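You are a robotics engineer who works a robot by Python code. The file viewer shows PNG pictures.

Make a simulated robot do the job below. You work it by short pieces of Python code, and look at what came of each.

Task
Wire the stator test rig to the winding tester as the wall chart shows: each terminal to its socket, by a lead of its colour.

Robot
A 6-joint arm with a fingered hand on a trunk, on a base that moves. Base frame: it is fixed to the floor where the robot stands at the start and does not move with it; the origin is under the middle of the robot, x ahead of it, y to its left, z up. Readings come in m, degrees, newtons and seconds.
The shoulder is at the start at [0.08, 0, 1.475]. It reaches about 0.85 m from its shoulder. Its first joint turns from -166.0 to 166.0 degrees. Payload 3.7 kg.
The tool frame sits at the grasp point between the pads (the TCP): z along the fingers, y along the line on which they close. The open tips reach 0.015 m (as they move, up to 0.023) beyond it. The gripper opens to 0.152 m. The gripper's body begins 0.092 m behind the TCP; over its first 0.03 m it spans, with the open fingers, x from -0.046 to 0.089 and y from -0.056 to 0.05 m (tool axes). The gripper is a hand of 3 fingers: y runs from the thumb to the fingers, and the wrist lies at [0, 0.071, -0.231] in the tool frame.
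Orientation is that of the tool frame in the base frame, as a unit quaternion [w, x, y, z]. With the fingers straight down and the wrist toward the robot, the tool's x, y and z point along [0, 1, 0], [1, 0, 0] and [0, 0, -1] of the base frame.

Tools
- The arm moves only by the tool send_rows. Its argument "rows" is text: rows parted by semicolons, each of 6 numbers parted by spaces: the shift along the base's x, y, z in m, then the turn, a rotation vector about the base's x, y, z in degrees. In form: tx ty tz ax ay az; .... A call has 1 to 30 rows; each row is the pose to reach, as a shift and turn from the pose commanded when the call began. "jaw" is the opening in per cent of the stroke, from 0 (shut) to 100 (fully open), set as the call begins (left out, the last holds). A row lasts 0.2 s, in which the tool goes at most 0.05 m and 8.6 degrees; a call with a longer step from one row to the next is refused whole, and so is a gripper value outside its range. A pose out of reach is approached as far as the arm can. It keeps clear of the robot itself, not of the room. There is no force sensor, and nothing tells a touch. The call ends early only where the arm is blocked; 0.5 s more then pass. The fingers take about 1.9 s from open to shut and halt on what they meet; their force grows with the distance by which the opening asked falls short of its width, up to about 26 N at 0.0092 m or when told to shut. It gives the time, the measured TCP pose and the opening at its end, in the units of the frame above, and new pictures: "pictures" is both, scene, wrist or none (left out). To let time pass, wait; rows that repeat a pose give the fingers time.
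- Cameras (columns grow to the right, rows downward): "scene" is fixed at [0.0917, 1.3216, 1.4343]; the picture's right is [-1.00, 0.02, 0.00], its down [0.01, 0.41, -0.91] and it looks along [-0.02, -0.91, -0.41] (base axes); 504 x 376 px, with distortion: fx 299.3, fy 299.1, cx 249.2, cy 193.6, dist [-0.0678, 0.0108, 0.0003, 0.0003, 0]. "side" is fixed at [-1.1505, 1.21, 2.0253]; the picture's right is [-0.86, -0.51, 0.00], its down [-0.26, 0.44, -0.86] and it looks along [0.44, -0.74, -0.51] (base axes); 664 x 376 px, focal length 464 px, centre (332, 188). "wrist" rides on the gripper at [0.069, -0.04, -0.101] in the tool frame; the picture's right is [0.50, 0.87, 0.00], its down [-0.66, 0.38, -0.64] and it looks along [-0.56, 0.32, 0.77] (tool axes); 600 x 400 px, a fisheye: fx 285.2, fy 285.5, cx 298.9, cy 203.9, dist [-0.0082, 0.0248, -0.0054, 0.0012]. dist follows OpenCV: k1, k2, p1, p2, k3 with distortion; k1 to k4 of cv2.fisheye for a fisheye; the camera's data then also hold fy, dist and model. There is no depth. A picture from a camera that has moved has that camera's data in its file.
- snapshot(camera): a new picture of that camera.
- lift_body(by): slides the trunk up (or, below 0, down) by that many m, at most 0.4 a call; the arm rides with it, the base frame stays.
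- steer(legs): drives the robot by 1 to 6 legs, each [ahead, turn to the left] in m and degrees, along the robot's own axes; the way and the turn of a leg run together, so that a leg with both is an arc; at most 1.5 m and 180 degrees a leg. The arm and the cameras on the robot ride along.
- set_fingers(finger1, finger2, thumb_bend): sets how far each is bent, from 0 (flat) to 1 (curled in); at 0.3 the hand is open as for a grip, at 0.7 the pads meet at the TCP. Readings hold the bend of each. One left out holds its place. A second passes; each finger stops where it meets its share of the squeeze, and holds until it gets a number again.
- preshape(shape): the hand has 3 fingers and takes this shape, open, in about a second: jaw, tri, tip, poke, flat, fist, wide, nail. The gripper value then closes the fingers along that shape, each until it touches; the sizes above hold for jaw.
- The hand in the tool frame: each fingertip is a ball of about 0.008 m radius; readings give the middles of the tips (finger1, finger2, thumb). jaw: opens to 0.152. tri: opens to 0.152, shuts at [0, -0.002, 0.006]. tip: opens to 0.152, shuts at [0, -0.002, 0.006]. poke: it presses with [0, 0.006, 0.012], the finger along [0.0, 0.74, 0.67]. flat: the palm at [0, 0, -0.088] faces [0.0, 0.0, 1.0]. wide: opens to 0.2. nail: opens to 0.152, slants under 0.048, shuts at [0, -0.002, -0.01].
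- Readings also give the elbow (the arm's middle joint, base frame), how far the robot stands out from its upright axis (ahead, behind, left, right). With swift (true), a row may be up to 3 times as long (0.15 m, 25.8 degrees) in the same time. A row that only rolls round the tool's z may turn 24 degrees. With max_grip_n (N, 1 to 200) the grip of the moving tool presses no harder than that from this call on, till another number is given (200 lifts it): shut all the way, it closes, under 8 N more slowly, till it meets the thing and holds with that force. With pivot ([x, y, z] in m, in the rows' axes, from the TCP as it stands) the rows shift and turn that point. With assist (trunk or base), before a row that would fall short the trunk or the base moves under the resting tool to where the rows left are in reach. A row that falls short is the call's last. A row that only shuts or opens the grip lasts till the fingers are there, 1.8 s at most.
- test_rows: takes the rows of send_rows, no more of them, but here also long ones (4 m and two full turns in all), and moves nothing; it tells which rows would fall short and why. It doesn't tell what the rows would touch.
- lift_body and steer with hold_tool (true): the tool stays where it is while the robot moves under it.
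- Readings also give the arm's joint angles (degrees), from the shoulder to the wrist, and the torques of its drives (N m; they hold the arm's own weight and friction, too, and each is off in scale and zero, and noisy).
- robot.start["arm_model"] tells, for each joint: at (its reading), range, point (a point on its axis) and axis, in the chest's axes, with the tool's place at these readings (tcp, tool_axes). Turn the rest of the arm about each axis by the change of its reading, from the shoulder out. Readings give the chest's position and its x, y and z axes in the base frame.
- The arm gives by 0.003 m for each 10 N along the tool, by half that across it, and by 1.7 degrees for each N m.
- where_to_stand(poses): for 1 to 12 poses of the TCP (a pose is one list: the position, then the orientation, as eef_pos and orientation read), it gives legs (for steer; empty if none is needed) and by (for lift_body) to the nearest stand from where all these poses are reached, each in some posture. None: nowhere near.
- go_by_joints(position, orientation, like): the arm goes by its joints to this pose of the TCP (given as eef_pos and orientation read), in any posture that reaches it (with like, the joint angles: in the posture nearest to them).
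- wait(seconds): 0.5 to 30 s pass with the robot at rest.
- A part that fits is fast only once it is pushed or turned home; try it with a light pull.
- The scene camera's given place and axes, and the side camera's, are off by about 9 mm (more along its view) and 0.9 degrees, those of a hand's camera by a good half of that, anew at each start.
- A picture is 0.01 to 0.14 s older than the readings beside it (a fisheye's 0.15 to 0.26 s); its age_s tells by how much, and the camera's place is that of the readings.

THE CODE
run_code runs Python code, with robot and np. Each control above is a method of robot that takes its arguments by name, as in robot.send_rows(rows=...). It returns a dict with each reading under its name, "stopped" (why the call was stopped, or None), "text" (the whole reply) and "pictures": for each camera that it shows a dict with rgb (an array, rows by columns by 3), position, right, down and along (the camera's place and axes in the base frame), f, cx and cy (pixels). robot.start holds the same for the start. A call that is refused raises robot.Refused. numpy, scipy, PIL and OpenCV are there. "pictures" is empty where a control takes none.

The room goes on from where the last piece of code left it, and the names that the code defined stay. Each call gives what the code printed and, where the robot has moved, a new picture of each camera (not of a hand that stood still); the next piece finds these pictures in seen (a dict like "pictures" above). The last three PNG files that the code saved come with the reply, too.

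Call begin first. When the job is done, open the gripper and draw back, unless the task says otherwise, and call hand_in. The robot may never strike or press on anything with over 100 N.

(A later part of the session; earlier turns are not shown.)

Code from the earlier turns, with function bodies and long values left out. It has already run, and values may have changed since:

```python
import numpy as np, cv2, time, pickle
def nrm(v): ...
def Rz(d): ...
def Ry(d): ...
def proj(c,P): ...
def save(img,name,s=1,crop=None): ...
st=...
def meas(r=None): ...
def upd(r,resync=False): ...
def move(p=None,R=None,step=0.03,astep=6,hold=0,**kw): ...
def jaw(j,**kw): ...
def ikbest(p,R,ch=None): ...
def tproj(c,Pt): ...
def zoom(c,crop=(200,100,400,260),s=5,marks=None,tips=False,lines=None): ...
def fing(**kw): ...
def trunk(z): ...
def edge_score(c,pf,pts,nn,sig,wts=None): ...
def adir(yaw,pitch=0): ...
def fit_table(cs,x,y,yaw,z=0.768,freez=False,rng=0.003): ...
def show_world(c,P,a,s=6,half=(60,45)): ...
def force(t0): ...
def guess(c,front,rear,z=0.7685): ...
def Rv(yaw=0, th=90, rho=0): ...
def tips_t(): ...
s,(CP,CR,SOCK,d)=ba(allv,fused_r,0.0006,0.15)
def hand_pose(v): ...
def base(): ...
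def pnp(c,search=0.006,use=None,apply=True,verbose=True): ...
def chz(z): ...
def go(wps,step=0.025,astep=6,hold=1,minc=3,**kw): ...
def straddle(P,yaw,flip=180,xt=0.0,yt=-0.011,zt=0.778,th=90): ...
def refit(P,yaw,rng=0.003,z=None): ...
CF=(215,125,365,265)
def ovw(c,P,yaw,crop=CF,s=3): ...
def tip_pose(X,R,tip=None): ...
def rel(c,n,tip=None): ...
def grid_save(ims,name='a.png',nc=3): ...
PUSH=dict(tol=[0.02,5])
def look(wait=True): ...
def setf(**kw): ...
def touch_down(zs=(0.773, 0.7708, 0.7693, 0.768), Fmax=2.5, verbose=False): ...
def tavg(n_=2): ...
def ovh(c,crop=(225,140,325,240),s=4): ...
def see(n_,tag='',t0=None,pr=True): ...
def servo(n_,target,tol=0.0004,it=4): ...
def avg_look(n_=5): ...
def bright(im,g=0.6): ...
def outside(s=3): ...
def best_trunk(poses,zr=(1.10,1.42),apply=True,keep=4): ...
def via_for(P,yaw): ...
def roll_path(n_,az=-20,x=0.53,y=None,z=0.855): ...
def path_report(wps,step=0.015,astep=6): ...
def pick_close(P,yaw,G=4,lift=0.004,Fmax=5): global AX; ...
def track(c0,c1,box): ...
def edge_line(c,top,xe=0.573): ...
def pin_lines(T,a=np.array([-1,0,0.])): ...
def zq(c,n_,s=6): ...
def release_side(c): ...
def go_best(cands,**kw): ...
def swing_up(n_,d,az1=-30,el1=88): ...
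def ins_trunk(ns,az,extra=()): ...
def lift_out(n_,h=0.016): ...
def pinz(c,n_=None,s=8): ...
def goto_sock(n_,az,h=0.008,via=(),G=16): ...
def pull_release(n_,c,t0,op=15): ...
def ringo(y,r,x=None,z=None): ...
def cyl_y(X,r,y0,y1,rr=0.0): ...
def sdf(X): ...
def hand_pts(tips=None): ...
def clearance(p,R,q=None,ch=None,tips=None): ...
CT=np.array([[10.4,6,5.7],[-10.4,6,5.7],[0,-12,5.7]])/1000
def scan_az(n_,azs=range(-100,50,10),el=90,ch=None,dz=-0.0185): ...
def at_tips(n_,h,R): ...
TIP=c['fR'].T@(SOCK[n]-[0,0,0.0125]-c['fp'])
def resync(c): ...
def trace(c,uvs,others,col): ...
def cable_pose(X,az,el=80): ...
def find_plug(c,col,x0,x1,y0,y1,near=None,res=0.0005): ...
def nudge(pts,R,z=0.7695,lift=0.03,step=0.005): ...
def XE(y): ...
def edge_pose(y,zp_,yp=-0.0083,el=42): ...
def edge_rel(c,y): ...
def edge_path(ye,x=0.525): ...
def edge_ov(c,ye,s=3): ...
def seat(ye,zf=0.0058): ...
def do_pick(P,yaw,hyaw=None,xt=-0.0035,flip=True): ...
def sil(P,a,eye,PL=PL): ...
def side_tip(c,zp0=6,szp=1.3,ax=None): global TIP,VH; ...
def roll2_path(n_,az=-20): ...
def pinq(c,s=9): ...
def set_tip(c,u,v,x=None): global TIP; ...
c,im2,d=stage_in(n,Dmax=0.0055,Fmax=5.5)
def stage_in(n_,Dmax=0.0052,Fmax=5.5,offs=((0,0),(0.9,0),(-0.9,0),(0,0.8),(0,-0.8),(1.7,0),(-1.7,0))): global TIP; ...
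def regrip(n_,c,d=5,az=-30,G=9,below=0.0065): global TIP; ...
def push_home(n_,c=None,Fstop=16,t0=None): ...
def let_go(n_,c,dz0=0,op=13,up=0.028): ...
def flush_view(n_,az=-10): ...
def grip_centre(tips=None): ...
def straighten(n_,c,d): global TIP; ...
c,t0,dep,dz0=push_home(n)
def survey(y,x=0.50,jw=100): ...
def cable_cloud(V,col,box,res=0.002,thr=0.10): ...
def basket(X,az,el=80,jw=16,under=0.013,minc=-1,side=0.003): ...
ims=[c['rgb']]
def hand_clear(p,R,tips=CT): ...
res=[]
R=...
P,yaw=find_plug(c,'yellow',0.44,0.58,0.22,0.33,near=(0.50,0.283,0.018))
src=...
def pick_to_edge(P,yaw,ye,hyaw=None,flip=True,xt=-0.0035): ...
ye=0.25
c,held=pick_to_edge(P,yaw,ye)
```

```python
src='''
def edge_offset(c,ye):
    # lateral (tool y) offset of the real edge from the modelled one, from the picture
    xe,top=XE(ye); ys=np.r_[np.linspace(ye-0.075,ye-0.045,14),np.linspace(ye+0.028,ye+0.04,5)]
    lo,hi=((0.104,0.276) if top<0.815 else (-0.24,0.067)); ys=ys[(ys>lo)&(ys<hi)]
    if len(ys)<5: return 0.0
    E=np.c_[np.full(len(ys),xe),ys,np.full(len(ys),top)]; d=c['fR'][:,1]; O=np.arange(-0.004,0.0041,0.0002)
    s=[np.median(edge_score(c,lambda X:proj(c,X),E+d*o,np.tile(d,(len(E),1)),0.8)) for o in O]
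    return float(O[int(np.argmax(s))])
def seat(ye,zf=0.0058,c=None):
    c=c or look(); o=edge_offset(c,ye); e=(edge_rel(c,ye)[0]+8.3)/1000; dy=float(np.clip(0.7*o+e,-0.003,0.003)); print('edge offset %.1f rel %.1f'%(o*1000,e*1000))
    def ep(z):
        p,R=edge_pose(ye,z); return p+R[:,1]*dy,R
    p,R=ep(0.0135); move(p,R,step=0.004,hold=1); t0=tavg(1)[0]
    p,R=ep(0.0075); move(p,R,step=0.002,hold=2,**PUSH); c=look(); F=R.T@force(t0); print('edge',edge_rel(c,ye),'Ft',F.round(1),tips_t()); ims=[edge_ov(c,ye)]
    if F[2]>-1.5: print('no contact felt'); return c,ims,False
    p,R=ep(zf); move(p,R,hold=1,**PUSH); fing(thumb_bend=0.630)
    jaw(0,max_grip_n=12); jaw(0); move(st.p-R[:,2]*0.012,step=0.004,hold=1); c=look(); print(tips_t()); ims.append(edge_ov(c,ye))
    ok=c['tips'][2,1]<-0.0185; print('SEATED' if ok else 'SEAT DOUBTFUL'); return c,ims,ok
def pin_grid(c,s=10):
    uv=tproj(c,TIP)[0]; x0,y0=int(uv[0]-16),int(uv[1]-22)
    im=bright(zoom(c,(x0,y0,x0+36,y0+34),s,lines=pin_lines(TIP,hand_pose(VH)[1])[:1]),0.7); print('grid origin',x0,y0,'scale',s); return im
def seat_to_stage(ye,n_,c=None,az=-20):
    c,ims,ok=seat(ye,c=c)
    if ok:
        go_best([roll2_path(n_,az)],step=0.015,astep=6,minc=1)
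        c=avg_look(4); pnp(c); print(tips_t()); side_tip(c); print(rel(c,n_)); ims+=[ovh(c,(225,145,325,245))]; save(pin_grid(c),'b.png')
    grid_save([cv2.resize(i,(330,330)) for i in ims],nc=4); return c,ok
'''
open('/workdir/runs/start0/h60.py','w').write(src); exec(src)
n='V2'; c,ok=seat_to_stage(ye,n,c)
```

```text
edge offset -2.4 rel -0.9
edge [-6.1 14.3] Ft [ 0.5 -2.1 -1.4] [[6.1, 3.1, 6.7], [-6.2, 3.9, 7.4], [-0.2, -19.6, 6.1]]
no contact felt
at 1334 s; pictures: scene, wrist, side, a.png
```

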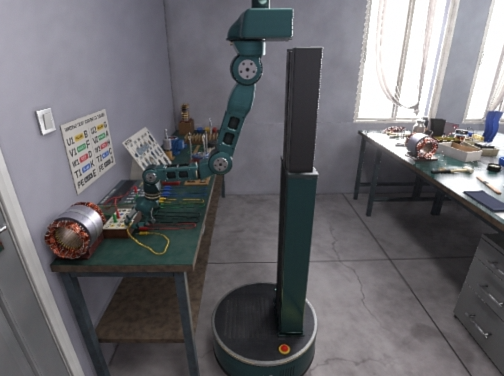

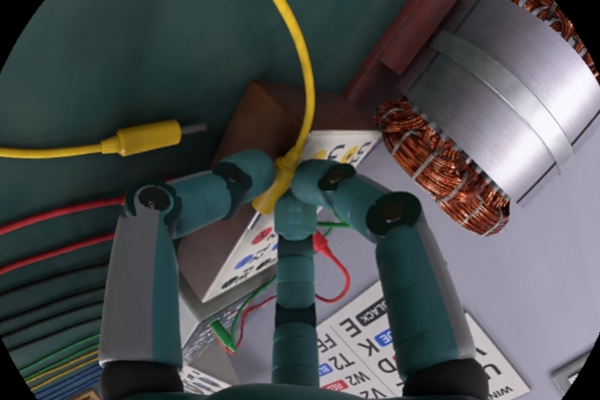

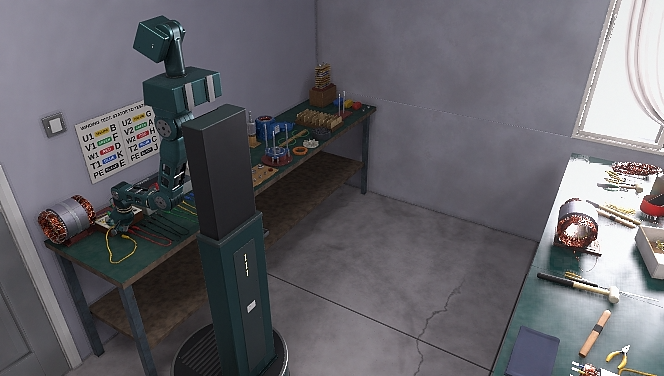

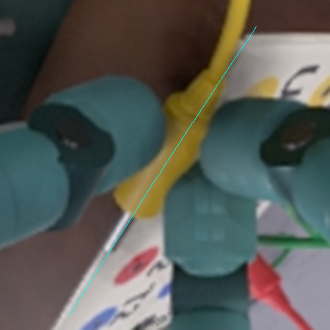

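```python
src='''
def seat(ye,c=None,dy=None):
    if dy is None:
        c=c or look(); o=edge_offset(c,ye); e=(edge_rel(c,ye)[0]+8.3)/1000; dy=float(np.clip(0.7*o+e,-0.003,0.003)); print('edge offset %.1f rel %.1f'%(o*1000,e*1000))
    def ep(z):
        p,R=edge_pose(ye,z); return p+R[:,1]*dy,R
    p,R=ep(0.0145); move(p,R,step=0.004,hold=1); t0=tavg(2)[0]
    for z in (0.0095,0.0078,0.006,0.0043,0.0025):
        p,R=ep(z); move(p,R,step=0.002,hold=2,**PUSH); F=R.T@force(t0)
        if F[2]<-3.3: break
    c=look(); zc=z-F[2]/1950; print('contact at %.1f'%(zc*1000),'Ft',F.round(1),tips_t()); ims=[edge_ov(c,ye)]
    if F[2]>-3.3: print('no contact felt'); return c,ims,False
    p,R=ep(zc-0.0044); move(p,R,hold=1,**PUSH); fing(thumb_bend=0.630)
    jaw(0,max_grip_n=12); jaw(0); move(st.p-R[:,2]*0.012,step=0.004,hold=1); c=look(); print(tips_t()); ims.append(edge_ov(c,ye))
    ok=c['tips'][2,1]<-0.0185; print('SEATED' if ok else 'SEAT DOUBTFUL'); return c,ims,ok
def seat_to_stage(ye,n_,c=None,az=-20,dy=None):
    c,ims,ok=seat(ye,c=c,dy=dy)
    if ok:
        go(roll2_path(n_,az),step=0.015,astep=5,minc=1)
        c=avg_look(4); pnp(c); print(tips_t()); side_tip(c); print(rel(c,n_)); ims+=[ovh(c,(225,145,325,245))]; save(pin_grid(c),'b.png')
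    grid_save([cv2.resize(i,(330,330)) for i in ims],nc=4); return c,ok
'''
open('/workdir/runs/start0/h61.py','w').write(src); exec(src)
c,ok=seat_to_stage(ye,n,dy=-0.002)
```

```text
contact at 11.1 Ft [-0.2  0.9 -6.4] [[6.1, 3.1, 6.7], [-6.2, 3.9, 7.4], [-0.2, -19.6, 6.1]]
[[5.0, 2.5, 6.1], [-5.4, 2.4, 6.6], [0.3, -20.1, 5.7]]
SEATED
pnp n=5 med 0.07 px max 0.2; true-cmd [ 0.7 -0.8  1.6] [ 0.05 -0.03 -0.1 ]
[[5.0, 2.5, 6.1], [-5.4, 2.4, 6.6], [0.3, -20.1, 5.7]]
VH [ -4.1  -8.4   7.2 -89.3   1.2] score 2.63 TIP [-37.3  -7.7   7.8] px [248.8 230.6]
[-9.5  1.9  8.7]
grid origin 232 208 scale 10
at 1348 s; pictures: scene, wrist, side, b.png, a.png
```

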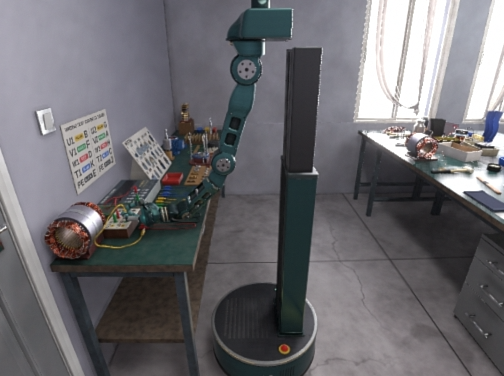

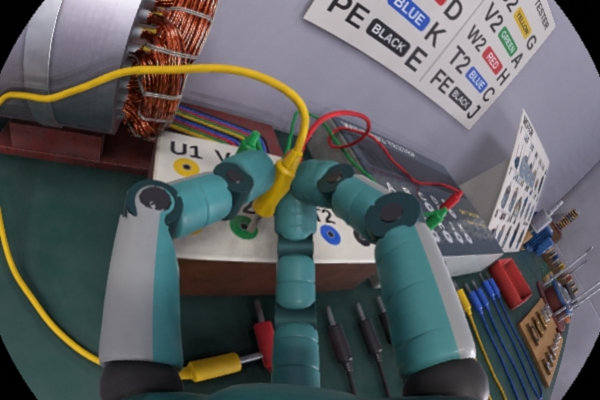

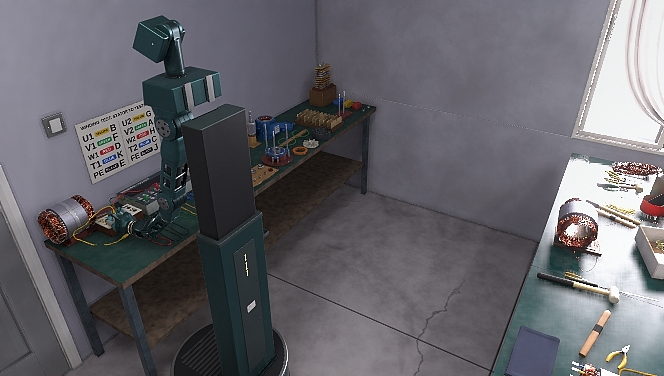

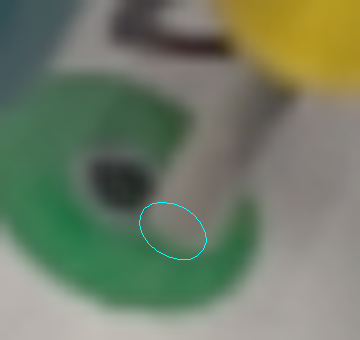

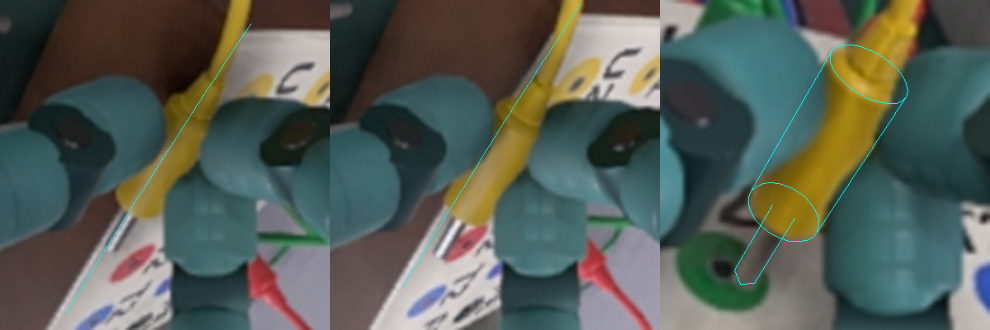

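```python
set_tip(c,249.6,229.9,AX-0.0327)
c,ims,d=stage_in(n); ims=[cv2.resize(i,(420,420)) for i in ims[-1:]]
release_side(c)
R=Rv(15,71); best_trunk([(at_tips(k,h,R),R) for k in ('U1','V2') for h in (0.012,0.06)]+[(st.p,st.R)])
c,u,im2=swing_up(n,d,az1=15,el1=71); grid_save(ims+im2,nc=4); save(outside(),'b.png')
```

```text
TIP [-37.   -7.4   8.2]
servo 2 [0. 0. 1.]
dn [0.4 0.  0.1] dev [0.9 0.  2.4] F [ 0.4 -0.2 -0.2] 
dn [-0.6 -0.5 -1.1] dev [ 0.2 -0.5  3. ] F [ 0.2 -0.3  0.3] 
dn [-0.3 -0.3 -2.6] dev [ 0.6 -0.3  3.3] F [-0.2 -0.9  0.3] 
dn [-0.6 -0.3 -2.6] dev [ 0.3 -0.4  5.1] F [-0.5 -0.7  0.4] 
dn [-1.3 -0.3 -2.6] dev [-0.5 -0.3  6.9] F [0.6 0.2 0.1] 
dn [-1.5 -0.2 -3.8] dev [-0.3 -0.2  7.5] F [-1.1  0.1  0.5] 
dn [-1.4 -0.2 -3.8] dev [-0.3 -0.2  9.4] F [-0.2 -0.3  0.1] 
dn [-2.3 -0.1 -4.3] dev [-1.2 -0.2 10.7] F [0.1 0.4 1. ] 
STAGED (0, 0) depth 4.3 [[5.0, 2.5, 6.1], [-5.4, 2.4, 6.6], [0.3, -20.1, 5.7]]
deviation 0.0090 0.5 None
t 1363.9 p [0.5824 0.2206 0.853 ] z [ 0.939 -0.341 -0.043] y [-0.341 -0.94   0.   ] w 0.0171 q [-3.7, 10.3, 0.0, 35.6, 155.9, -44.7, -71.3] bend [0.71, 0.7, 0.59]
Traceback (most recent call last):
  File "code191", line 3, in <module>
    release_side(c)
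    ~~~~~~~~~~~~^^^
RuntimeError: fell short
at 1364 s; pictures: scene, wrist, side
```

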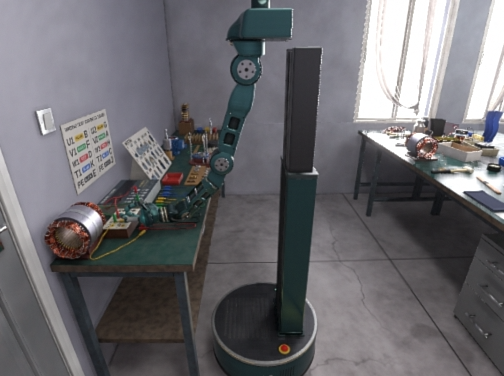

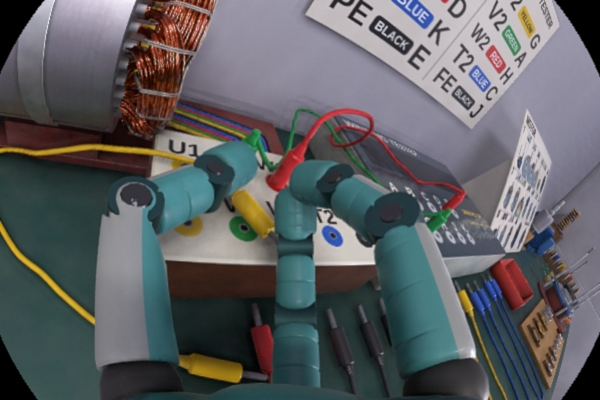

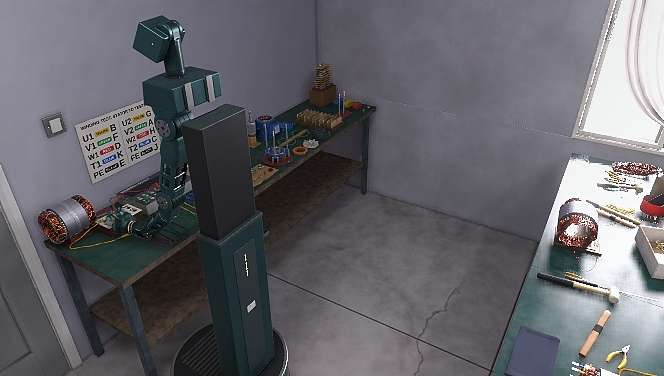

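```python
print(st.r['text'][:600])
st.p,st.R=meas(); c=look(); pnp(c); resync(c)
move(st.p+[-0.03,0,0.03],step=0.01,hold=1); trunk(1.31); jaw(70)
go([([0.53,0.24,0.90],Rv(0,35))],step=0.02,astep=6); c=look(); pnp(c); resync(c); V=[c]
go([([0.55,0.30,0.90],Rv(0,60))],step=0.02,astep=6); c=look(); pnp(c); V.append(c)
go([([0.54,0.32,0.87],Rv(-20,45))],step=0.02,astep=6); c=look(); pnp(c); V.append(c)
save(np.hstack([V[0]['rgb'],V[1]['rgb']]),'a.png')
```

```text
t: 1363.9
eef_pos: [0.5824, 0.2206, 0.853]
orientation: [0.12, 0.711, -0.125, 0.681]
gripper_width: 0.0171
shape: fingers
bend: [0.71, 0.7, 0.59]
fingertips: [[0.005, 0.0025, 0.0061], [-0.0058, 0.0028, 0.006], [0.0, -0.0295, 0.0063]]
joint angles: [-3.7, 10.3, 0.0, 35.6, 155.9, -44.7, -71.3]
joint torques: [-0.14, 9.16, -0.51, 3.78, 0.01, -0.99, -0.24]
elbow: [0.1774, 0.2235, 1.07]
joints allow a turn about the tool's z of: [10.0, -30.0]
trunk travel left (down, up): [-0.76, 0.08]
robot x, y, heading: [0.0018, 0.2209, -0.5]
stands out: [0.607, 0.268, 0.304, 0.304]
chest position: [0.0039, 0.21
pnp n=5 med 0.06 px max 0.8; true-cmd [ 1.1 -0.3  1.4] [ 0.06 -0.03 -0.04]
pnp n=8 med 0.06 px max 0.2; true-cmd [ 1.3 -0.1 -0.1] [-0.14 -0.18 -0.08]
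pnp n=5 med 0.07 px max 0.1; true-cmd [ 0.5 -0.4  0.7] [ 0.04  0.11 -0.08]
pnp n=8 med 0.06 px max 0.1; true-cmd [0.4 0.3 0.1] [ 0.06  0.18 -0.23]
at 1376 s; pictures: scene, wrist, side, a.png
```

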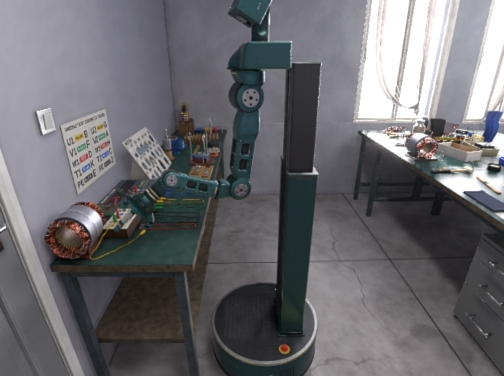

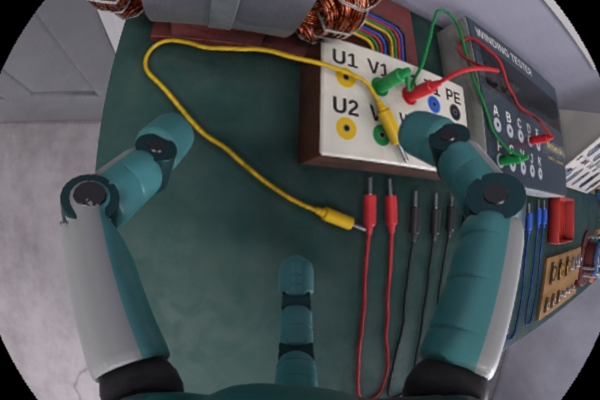

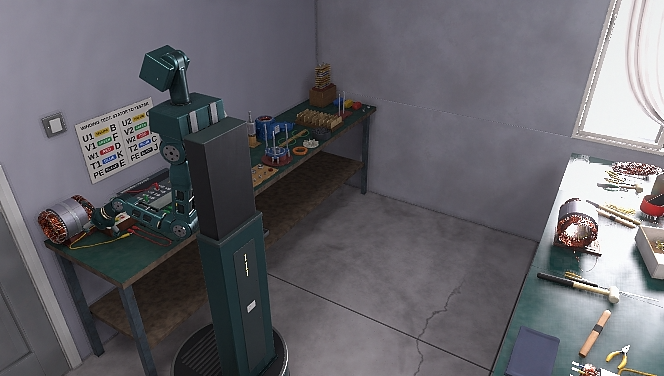

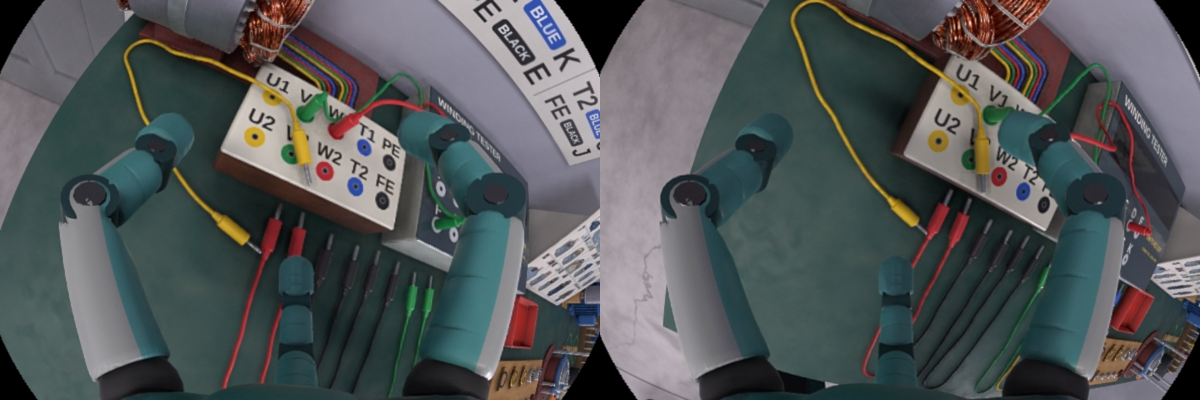

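```python
ZB=0.81+0.0062
P,yaw=guess(V[1],(382,168),(380,140),ZB); print(P,yaw); P,yaw,s_=fit_table(V[:2],P[0],P[1],yaw,z=ZB,rng=0.0045); print(P,yaw,s_)
grid_save([show_world(v,P,adir(yaw),s=4,half=(50,50)) for v in V])
ptips=np.array([[6,3.5,7],[-6,3.5,7],[0,-27,6]])/1000
for h in (yaw,yaw-8,yaw+8):
    p,R=straddle(P,h,xt=-0.0035,yt=-0.0105,zt=0.819); print(round(h),hand_clear(p,R,ptips),[round(ikbest(p+[0,0,k],R,chz(z))[1]) for z in (1.2,1.25,1.3) for k in (0,0.04)])
    Pp,r_,nm_=hand_pts(ptips); D_=sdf(p+Pp@R.T)-r_[:,None]; print(D_[:,7].min(),D_[:,8].min())
```

```text
[0.6066 0.2204 0.8162] -146.72152516284999
[0.6063 0.2201 0.8162] -147.7576593502893 5.675808114416014
-148 (-4.2, 'mid0', 'plug') [-6, -12, 5, -5, -99, 10]
0.0024588602798542303 -0.004193180455628817
-156 (-3.4, 'cam', 'stator') [-5, -10, 4, -3, -99, 6]
-0.00339905969841214 0.0007698347201725176
-140 (-9.2, 'mid0', 'plug') [-7, -14, -99, -5, -99, -99]
0.00265357025067035 -0.009152984445488281
at 1376 s; pictures: a.png
```

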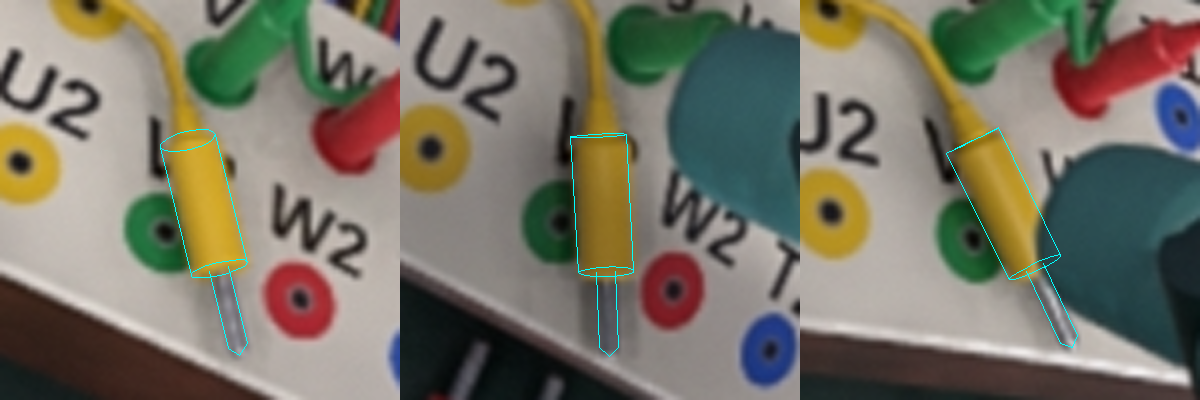

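```python
for th in (94,97,100):
    for h in (-152,-158,-164):
        p,R=straddle(P,h,xt=-0.003,yt=-0.0105,zt=0.819,th=th); Pp,r_,nm_=hand_pts(ptips); D_=sdf(p+Pp@R.T)-r_[:,None]
        print(th,h,'stator %.1f plug %.1f'%(D_[:,7].min()*1000,D_[:,8].min()*1000),[[round(ikbest(p+[0,0,k],R,chz(z))[1]) for k in (-0.003,0.03)] for z in (1.26,1.28,1.3,1.32)])
```

```text
94 -152 stator 7.9 plug 0.4 [[4, -2], [8, 1], [16, 5], [-99, 10]]
94 -158 stator 4.0 plug 3.2 [[5, -1], [9, 3], [14, 6], [-99, 10]]
94 -164 stator 1.1 plug 0.9 [[6, 1], [10, 4], [14, 8], [19, 11]]
97 -152 stator 14.1 plug 1.8 [[3, -3], [6, 0], [11, 4], [19, 8]]
97 -158 stator 10.3 plug 3.3 [[4, -1], [8, 2], [12, 5], [17, 9]]
97 -164 stator 7.6 plug 1.5 [[6, 1], [9, 4], [13, 7], [17, 11]]
100 -152 stator 20.2 plug 3.4 [[2, -3], [6, 0], [10, 3], [15, 7]]
100 -158 stator 16.6 plug 3.8 [[4, -1], [7, 2], [11, 5], [15, 9]]
100 -164 stator 14.1 plug 2.4 [[6, 2], [9, 5], [13, 7], [17, 11]]
at 1376 s; pictures: none, as the robot has not moved
```

```python
src='''
def pick_hover(P,yaw,hyaw=None,xt=-0.004,yt=-0.0105,th=90,via=None):
    hy=yaw if hyaw is None else hyaw; dz=P[2]-0.7662
    setf(finger1=0.70,finger2=0.70,thumb_bend=0.605)
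    p,R=straddle(P,hy,xt=xt,yt=yt,zt=0.783+dz,th=th)
    go((via or [])+[(p+[0,0,0.025 if dz<0.01 else 0.015],R)],step=0.03,astep=7,minc=0); go([(p,R)],step=0.01,minc=-4)
    c=look(); pnp(c,verbose=False); P,yaw,s_=fit_table([c],P[0],P[1],yaw,z=P[2],rng=0.003); print('plug',P,'yaw %.1f score %.2f'%(yaw,s_))
    if hyaw is None: hy=yaw
    p,R=straddle(P,hy,xt=xt,yt=yt,zt=0.783+dz,th=th); dev=c['fp']-c['cp']
    if 'obs' not in c or len(c['obs'])<4: dev[2]=0
    move(p-dev,R,hold=1); st.dz=dev[2]; print('clearance at surface',hand_clear(p-[0,0,0.013],R,np.array(st.r['fingertips'])))
    return c,P,yaw
def pick_close(P,yaw,G=4,lift=0.004,Fmax=3):
    global AX
    dz=P[2]-0.7662-getattr(st,'dz',0)
    touch_down(zs=tuple(z+dz for z in (0.773,0.7708,0.7693,0.768,0.7668,0.7655)),Fmax=Fmax); c,P,yaw=refit(P,yaw,rng=0.0015,z=P[2]); ims=[ovw(c,P,yaw)]
    AX=(c['fR'].T@(P-c['fp']))[0]
    jaw(0,max_grip_n=G); upd(robot.wait(seconds=1)); print(tips_t()); c=look(); ims.append(zoom(c,CF,3))
    move(st.p+[0,0,0.0025+lift],step=0.002,hold=1); c=look(); print(tips_t())
    ims.append(zoom(c,CF,3)); held=c['tips'][2,1]<-0.0165
    print('HELD' if held else 'NOT HELD'); return c,ims,held
def release_side(c):
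    t=st.p+[0,0,min(0.0035,max(0,st.Fz/1750-0.0008))]; move(t,hold=1,**PUSH)
    fing(thumb_bend=0.595)
    move(st.p+st.R@[0.002,0.0015,-0.004],step=0.003,**PUSH); move(st.p+st.R@[0.004,0,-0.005],step=0.004,hold=1)
    setf(finger1=0.60,finger2=0.61,thumb_bend=0.595)
'''
open('/workdir/runs/start0/h62.py','w').write(src); exec(src)
s_=open('/workdir/runs/start0/h54.py').read().replace("if not blocked: print(","st.Fz=F[2]\n        if not blocked and F[2]<2.5 and d<Dmax: raise RuntimeError('arm does not follow')\n        if not blocked: print("); exec(s_); open('/workdir/runs/start0/h63.py','w').write(s_)
trunk(1.305); jaw(15)
c,P,yaw=pick_hover(P,yaw,hyaw=-156,xt=-0.003,yt=-0.0115,th=95,via=[([0.575,0.225,0.875],Rv(15,65))]); ims=[ovw(c,P,yaw)]
c,im2,held=pick_close(P,yaw); grid_save([cv2.resize(i,(330,308)) for i in ims+im2],nc=4)
```

```text
plug [0.6063 0.2197 0.8162] yaw -148.0 score 3.12
clearance at surface (2.8, 'mid0', 'plug')
down at 0.8180000000000001 [0.8204 0.8197 0.8212] [-0.2  0.4  3. ]
plug [0.6069 0.2204 0.8162] yaw -148.1 score 2.87 tool [ -2.4 -12.3   9. ]
[[6.2, 3.7, 8.2], [-5.0, 3.0, 8.1], [-0.1, -20.4, 6.0]]
[[6.2, 3.7, 8.2], [-6.0, 3.4, 7.9], [0.0, -18.6, 6.0]]
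HELD
at 1393 s; pictures: scene, wrist, side, a.png
```

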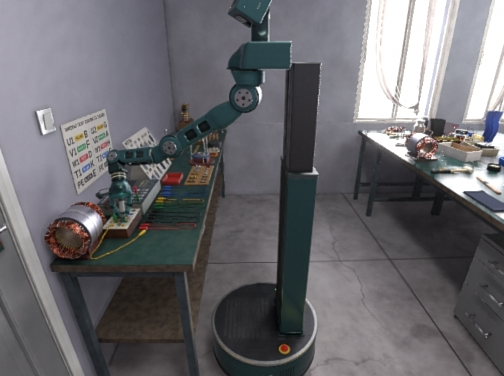

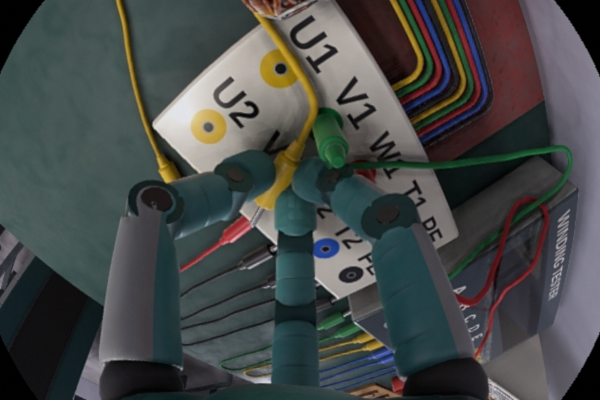

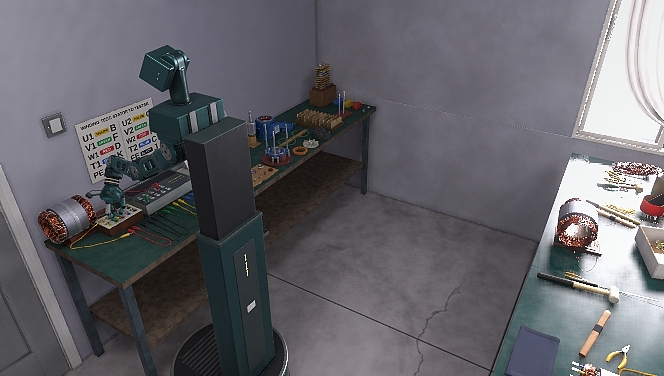

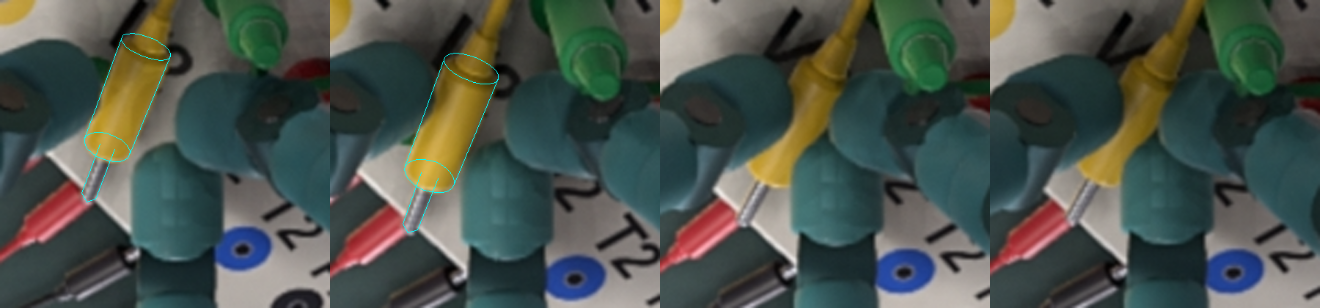

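```python
ye=0.245; p,R=edge_pose(ye,0.020)
W_=[(st.p+[-0.012,0.004,0.010],Rv(18,82)),([0.57,0.232,0.842],Rv(5,65)@Rz(-10)),([0.558,0.24,0.842],Rv(0,48)@Rz(-50)),(p,R)]; path_report(W_,0.01,4)
go(W_,step=0.01,astep=4,minc=0); c=look(); print(tips_t())
if c['tips'][2,1]<-0.0165: c,ok=seat_to_stage(ye,'V2',c)
print(st.r['joint angles'])
```

```text
margins [10, 9, 14, 12, 11, 11, 11, 10, 11, 12] jump 10 (9.6, 'mid0', 'plug')
[[6.2, 3.7, 8.2], [-4.9, 3.6, 7.8], [0.0, -18.6, 6.0]]
edge offset -1.0 rel -0.1
contact at 11.3 Ft [-0.5 -1.  -3.6] [[6.2, 3.7, 8.2], [-4.9, 3.6, 7.8], [0.0, -18.6, 6.0]]
[[6.4, 4.1, 7.6], [-4.9, 3.6, 7.8], [0.2, -20.3, 6.1]]
SEATED
pnp n=7 med 0.12 px max 0.4; true-cmd [0.7 0.4 0.1] [0.07 0.17 0.17]
[[6.2, 3.1, 8.1], [-4.9, 3.6, 7.8], [0.2, -20.3, 6.1]]
VH [ -2.   -8.1   6.9 -88.4  -1.6] score 2.74 TIP [-35.3  -8.9   8. ] px [248.2 227.2]
[-9.   4.3  7.3]
grid origin 232 205 scale 10
[-4.2, -3.6, 0.0, 78.0, 129.2, -21.5, -40.2]
at 1413 s; pictures: scene, wrist, side, b.png, a.png
```

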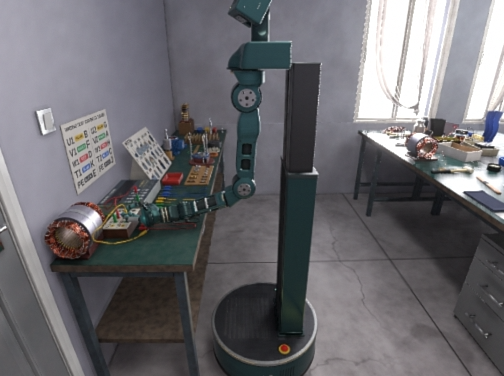

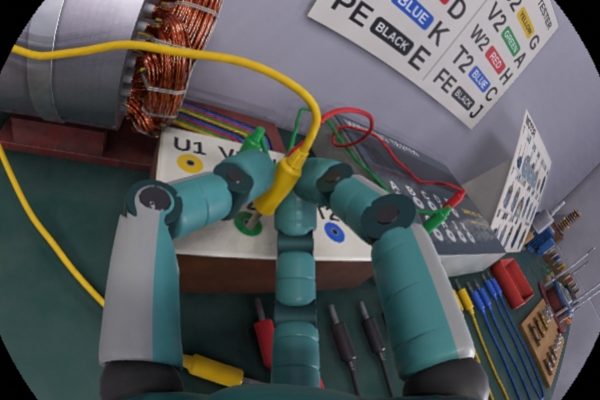

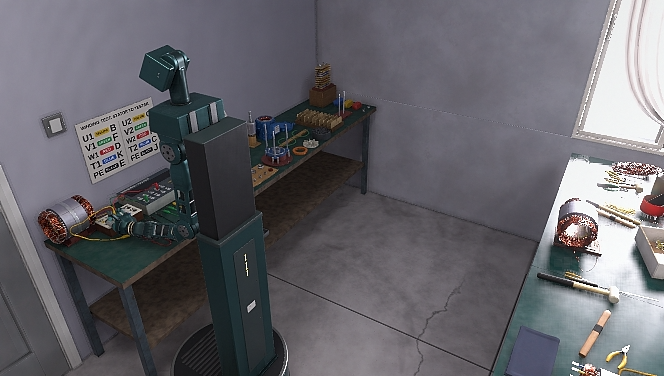

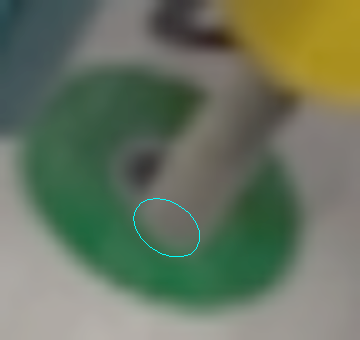

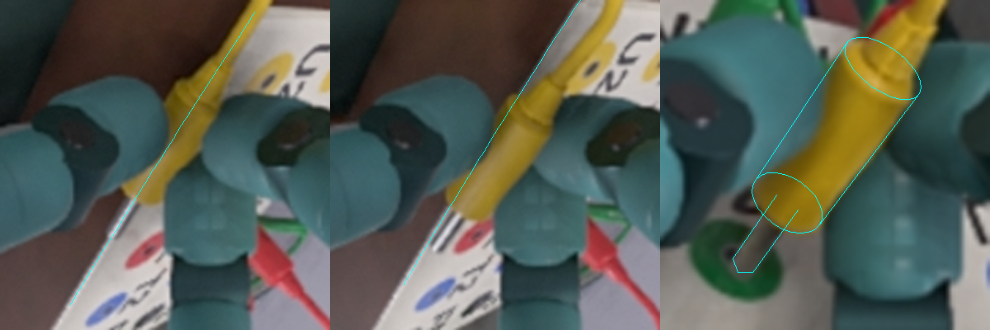

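```python
n='V2'; set_tip(c,248.9,226.5,AX-0.0327)
c,ims,d=stage_in(n); ims=[cv2.resize(i,(420,420)) for i in ims[-1:]]
if d>0.0038:
    release_side(c)
    R=Rv(15,71); best_trunk([(at_tips(k,h,R),R) for k in ('U1','V2') for h in (0.012,0.06)]+[(st.p,st.R)])
    c,u,im2=swing_up(n,d,az1=15,el1=71); ims+=im2
grid_save(ims,nc=4); save(outside(),'b.png')
```

```text
TIP [-35.1  -8.7   8.6]
servo 3 [-0.2  0.1  1.1]
dn [-0.3  0.3 -0.7] dev [ 0.6  0.1 -0.3] F [-0.3 -0.6  0.5] 
dn [-0.1  0.3 -1.1] dev [0.7 0.1 1.1] F [-0.3  0.1  2.4] 
dn [ 0.3  0.3 -1.4] dev [1.  0.1 2.5] F [ 0.5 -0.9  6. ] 
servo 1 [ 0.3 -0.2  1.3]
dn [-0.4  0.4 -0.2] dev [0.9 0.3 0.6] F [ 0.2 -0.1 -0.2] 
dn [-0.4  0.2 -2.5] dev [0.8 0.1 0.1] F [-1.4 -1.2  1.6] 
dn [-1.2  0.1 -4.3] dev [ 0.1 -0.1  0.1] F [ 0.5 -1.2  0.1] 
dn [-1.2 -0.1 -5.3] dev [ 0.1 -0.3  0.9] F [ 1.9 -1.1  2. ] 
STAGED (0.9, 0) depth 5.3 [[5.9, 3.2, 8.6], [-4.9, 3.6, 7.8], [0.2, -20.3, 6.1]]
trunk 1.36 margin 15 (now 1.31: 8)
standing [ 5.8 -0.   3.5] score 2.99
pnp n=4 med 0.02 px max 0.0; true-cmd [0.6 0.1 0.8] [ 0.02 -0.24 -0.09]
at 1443 s; pictures: scene, wrist, side, a.png, b.png
```

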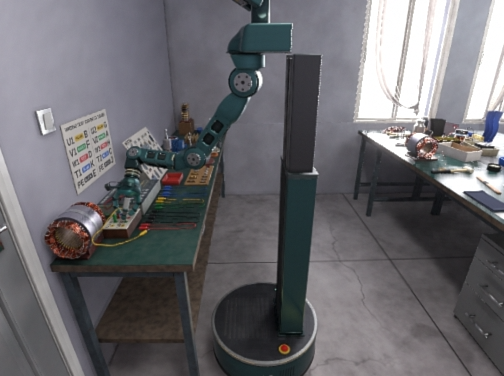

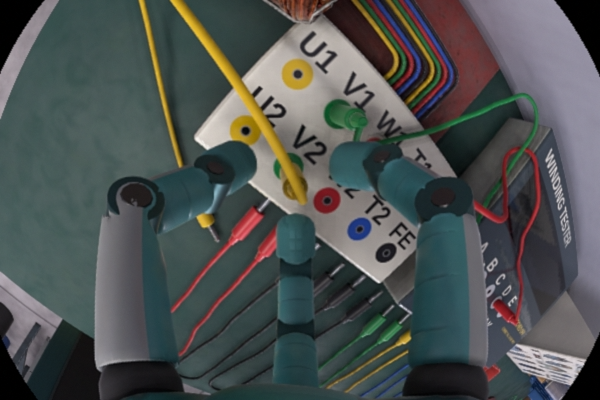

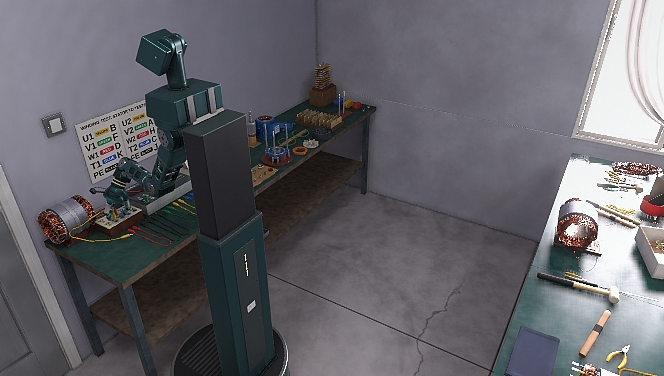

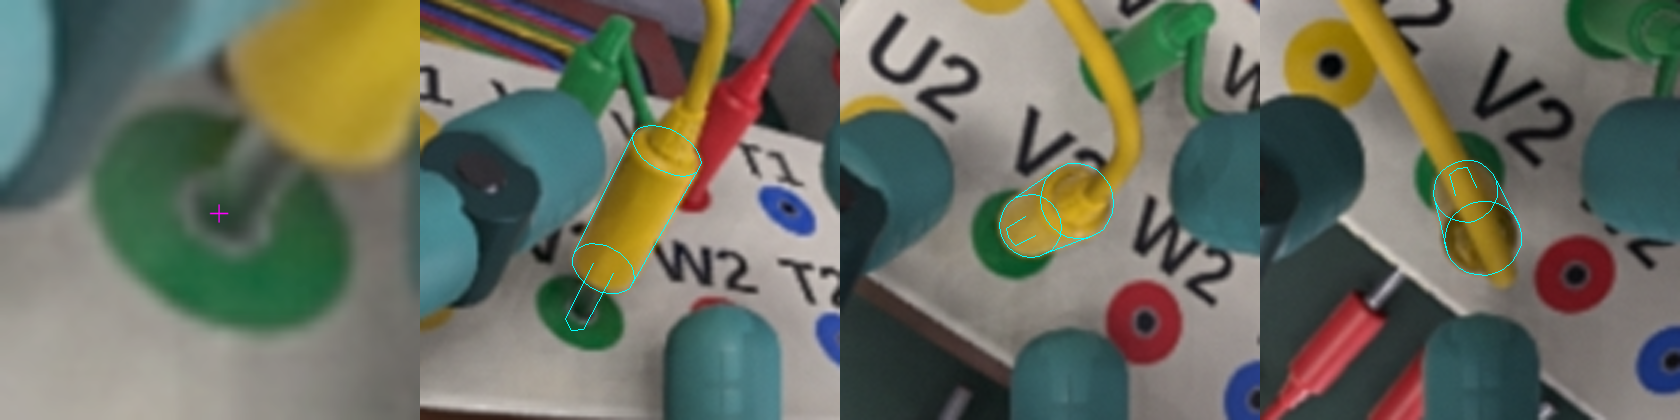

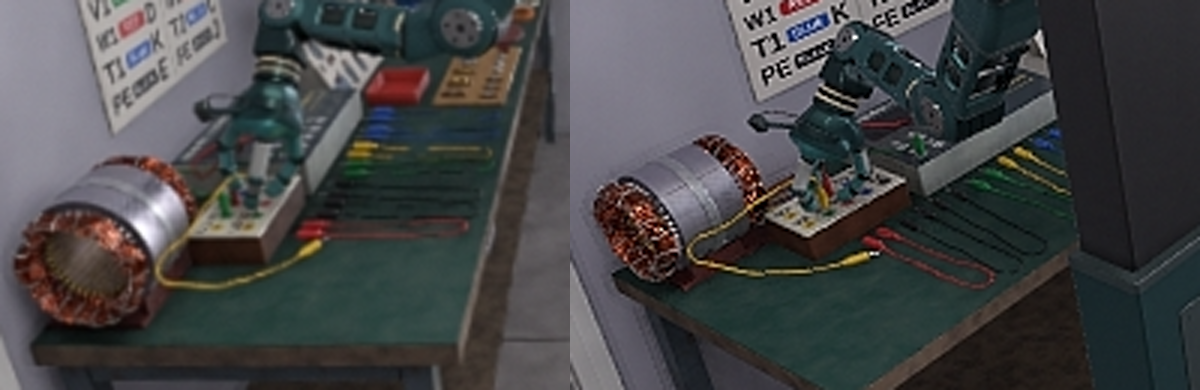

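```python
src='''
def grip_xy(c):
    t=c['fp']+np.array(st.r['fingertips'])@c['fR'].T
    A=2*(t[1:,:2]-t[0,:2]); b=(t[1:,:2]**2).sum(1)-(t[0,:2]**2).sum(); x=np.linalg.solve(A,b); return x,np.linalg.norm(t[0,:2]-x),t[:,2].mean()
def regrip(n_,c,d=5,R=None,G=9,below=0.0065):
    global TIP,GC
    R=st.R if R is None else R; p=at_tips(n_,0.0476-d/1000-below,R); dev=c['fp']-c['cp']
    jaw(16,max_grip_n=4); move(p-dev,R,step=0.005,hold=1)
    c=look(); pnp(c,verbose=False); e=p-c['fp']
    if np.abs(e).max()>0.0007: move(st.p+e,hold=1)
    jaw(0,max_grip_n=4); upd(robot.wait(seconds=0.5))
    for k in range(3):
        c=look(); pnp(c,verbose=False); x,r_,z=grip_xy(c); e=SOCK[n_][:2]-x; print('grip off',(-e*1000).round(1),'r %.1f'%(r_*1000),tips_t())
        if np.linalg.norm(e)<0.0012 or k==2: break
        move(st.p+np.r_[e,0],step=0.0015,hold=1,**PUSH)
    jaw(0,max_grip_n=G); c=look(); pnp(c,verbose=False); x,r_,z=grip_xy(c); up=nrm(np.r_[x,z]-SOCK[n_])
    TIP=c['fR'].T@(SOCK[n_]-up*d/1000-c['fp']); GC=c['fR'].T@(np.r_[x,z]-c['fp']); print('TIP',(TIP*1000).round(1),'lean %.1f'%np.degrees(np.arccos(up[2])),tips_t())
    return c
def pinz(c,n_=None,s=7):
    uv=tproj(c,TIP)[0]; x0,y0=int(uv[0]-22),int(uv[1]-20)
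    return bright(zoom(c,(x0,y0,x0+45,y0+50),s,lines=pin_lines(TIP,nrm(TIP-GC))[:1],marks=None if n_ is None else proj(c,SOCK[n_])),0.7)
def enter(n_,offs=((0,0),(0.9,0),(-0.9,0),(0,0.9),(0,-0.9),(0.9,0.9),(-0.9,0.9),(0.9,-0.9),(-0.9,-0.9))):
    global TIP
    T0=TIP.copy(); t0=None; ims=[]
    hr=st.R@(T0-CP); hr=nrm(np.r_[hr[:2],0]); sd=np.cross([0,0,1],hr)
    for o in offs:
        TIP=T0-st.R.T@(hr*o[0]+sd*o[1])/1000
        c=servo(n_,[0,0,0.002],tol=0.0004,it=4); ims.append(pinz(c,n_))
        if t0 is None: t0=tavg(2)[0]
        dz0=(c['fp']-c['cp'])[2]; blocked=False; log=[]
        for k in range(6):
            r_=rel(c,n_)/1000; g=0.6 if r_[2]>0 else 0
            move(st.p+[-r_[0]*g,-r_[1]*g,-0.002],hold=1,**PUSH); c,F=see(n_,pr=False,t0=t0); d=-rel(c,n_)[2]/1000; log.append('%.1f:%.0fN'%(d*1000,F[2]))
            if d<0.003 and F[2]>3 and (c['fp']-c['cp'])[2]-dz0>0.001: blocked=True; break
            if d>0.004: break
        print(o,' '.join(log))
        if not blocked and d>0.004: return c,t0,ims
        if not blocked: raise RuntimeError('arm does not follow')
        move(st.p+[0,0,d+0.002+max(0,F[2])/1750],hold=1,**PUSH)
    raise RuntimeError('not entered')
'''
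open('/workdir/runs/start0/h64.py','w').write(src); exec(src)
c=regrip(n,c,d=5.5,R=Rv(15,71),below=0.009); ims=[pinz(c,n)]; c=lift_out(n); ims.append(pinz(c,n))
n='U1'; R=st.R.copy(); p=tip_pose(SOCK[n]+[0,0,0.008],R); W_=[(tip_pose(SOCK['V2']+[0.005,0.03,0.012],R),R),(p,R)]; path_report(W_,0.008)
print(hand_clear(p-[0,0,0.027],R,np.array(st.r['fingertips'])))
grid_save(ims); save(outside(),'b.png')
```

```text
grip off [1.  0.7] r 12.6 [[11.9, 7.1, 5.8], [-9.6, 6.1, 6.1], [-0.5, -13.3, 6.5]]
grip off [0.1 0.7] r 12.6 [[11.9, 7.1, 5.8], [-9.6, 6.1, 6.1], [-0.5, -13.3, 6.5]]
TIP [-11.2  -0.   42.4] lean 1.0 [[10.9, 7.3, 4.8], [-9.0, 5.6, 5.2], [0.3, -12.5, 5.2]]
lift [ 0.5 -0.6  1. ] dev [ 0.8 -0.2  0.7] F [ 0.7 -0.3  0.8] 
lift [ 0.3 -0.6 10.8] dev [ 0.6 -0.2  0.5] F [ 0.4 -0.6  0.9] 
margins [17, 19, 23] jump 4 (7.6, 'dist2', 'stator')
(8.0, 'dist0', 'stator')
at 1453 s; pictures: scene, wrist, side, a.png, b.png
```

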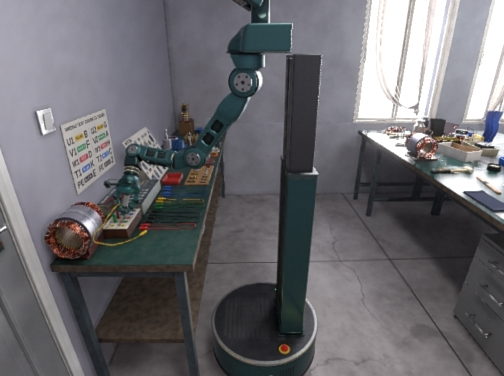

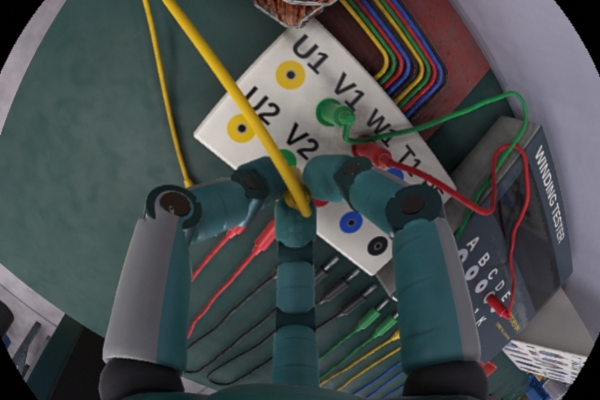

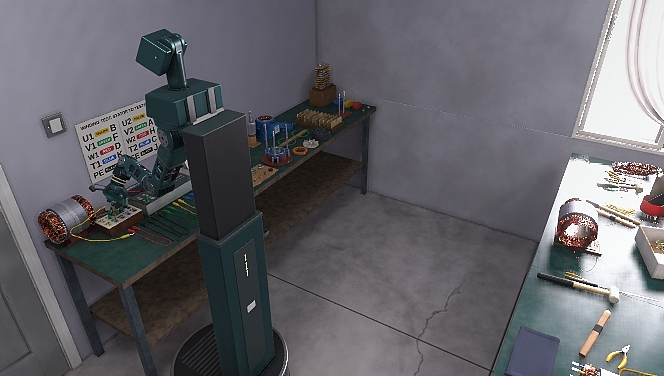

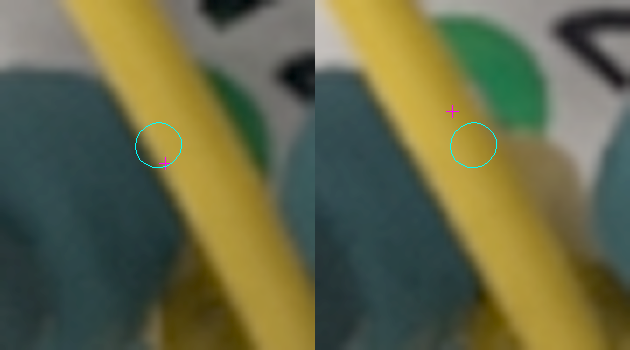

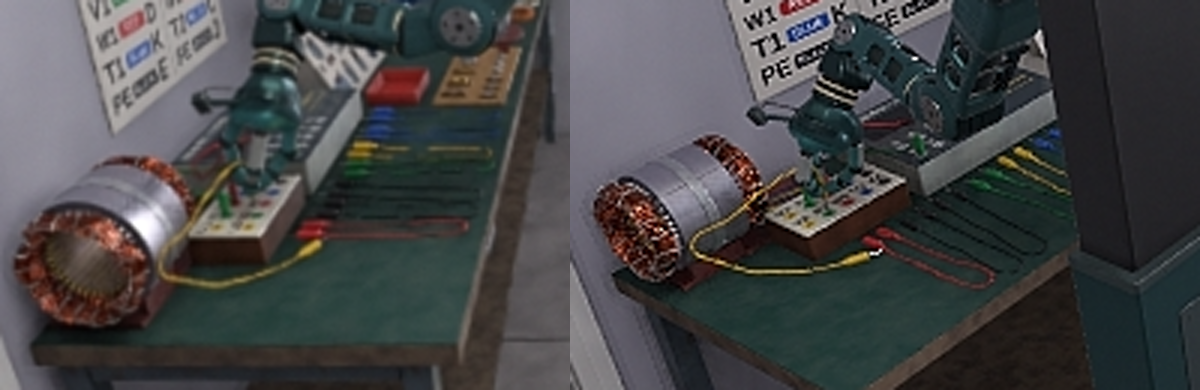

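```python
jaw(0,max_grip_n=14); go(W_,step=0.008,minc=2); c,F=see(n,'above'); print(tips_t())
c,t0,ims=enter(n); jaw(0,max_grip_n=17)
c,t0,dep,dz0=push_home(n,t0=t0); ims.append(pinz(c,n)); grid_save(ims,nc=5); save(outside(),'b.png')
```

```text
above [ 1.  -0.5  9.1] dev [ 0.9 -0.5  1.1] F [0. 0. 0.] 
[[10.7, 6.1, 5.0], [-9.0, 5.6, 5.2], [0.3, -12.5, 5.2]]
servo 2 [-0.3 -0.3  2. ]
(0, 0) 0.0:0N 1.8:1N 2.4:5N
servo 2 [ 0.4 -0.   1.7]
(0.9, 0) -0.5:-1N 1.7:1N 2.5:3N 2.0:5N
servo 1 [ 0.2 -0.1  2.1]
(-0.9, 0) 0.1:1N 1.8:1N 2.7:4N
servo 3 [0.1 0.1 2.3]
(0, 0.9) -0.3:-1N 1.6:1N 2.6:3N
servo 3 [-0.4  0.1  2.1]
(0, -0.9) -0.4:0N 2.0:1N 2.9:5N 2.7:5N
servo 3 [-0.   0.3  1.9]
(0.9, 0.9) 0.2:1N 1.9:0N 3.1:4N 2.9:5N
servo 1 [-0.4 -0.1  1.9]
(-0.9, 0.9) 0.2:0N 2.0:1N 3.1:2N 3.0:5N 3.4:7N 3.9:12N
Traceback (most recent call last):
  File "code199", line 2, in <module>
    c,t0,ims=enter(n); jaw(0,max_grip_n=17)
             ~~~~~^^^
RuntimeError: arm does not follow
at 1529 s; pictures: scene, wrist, side
```

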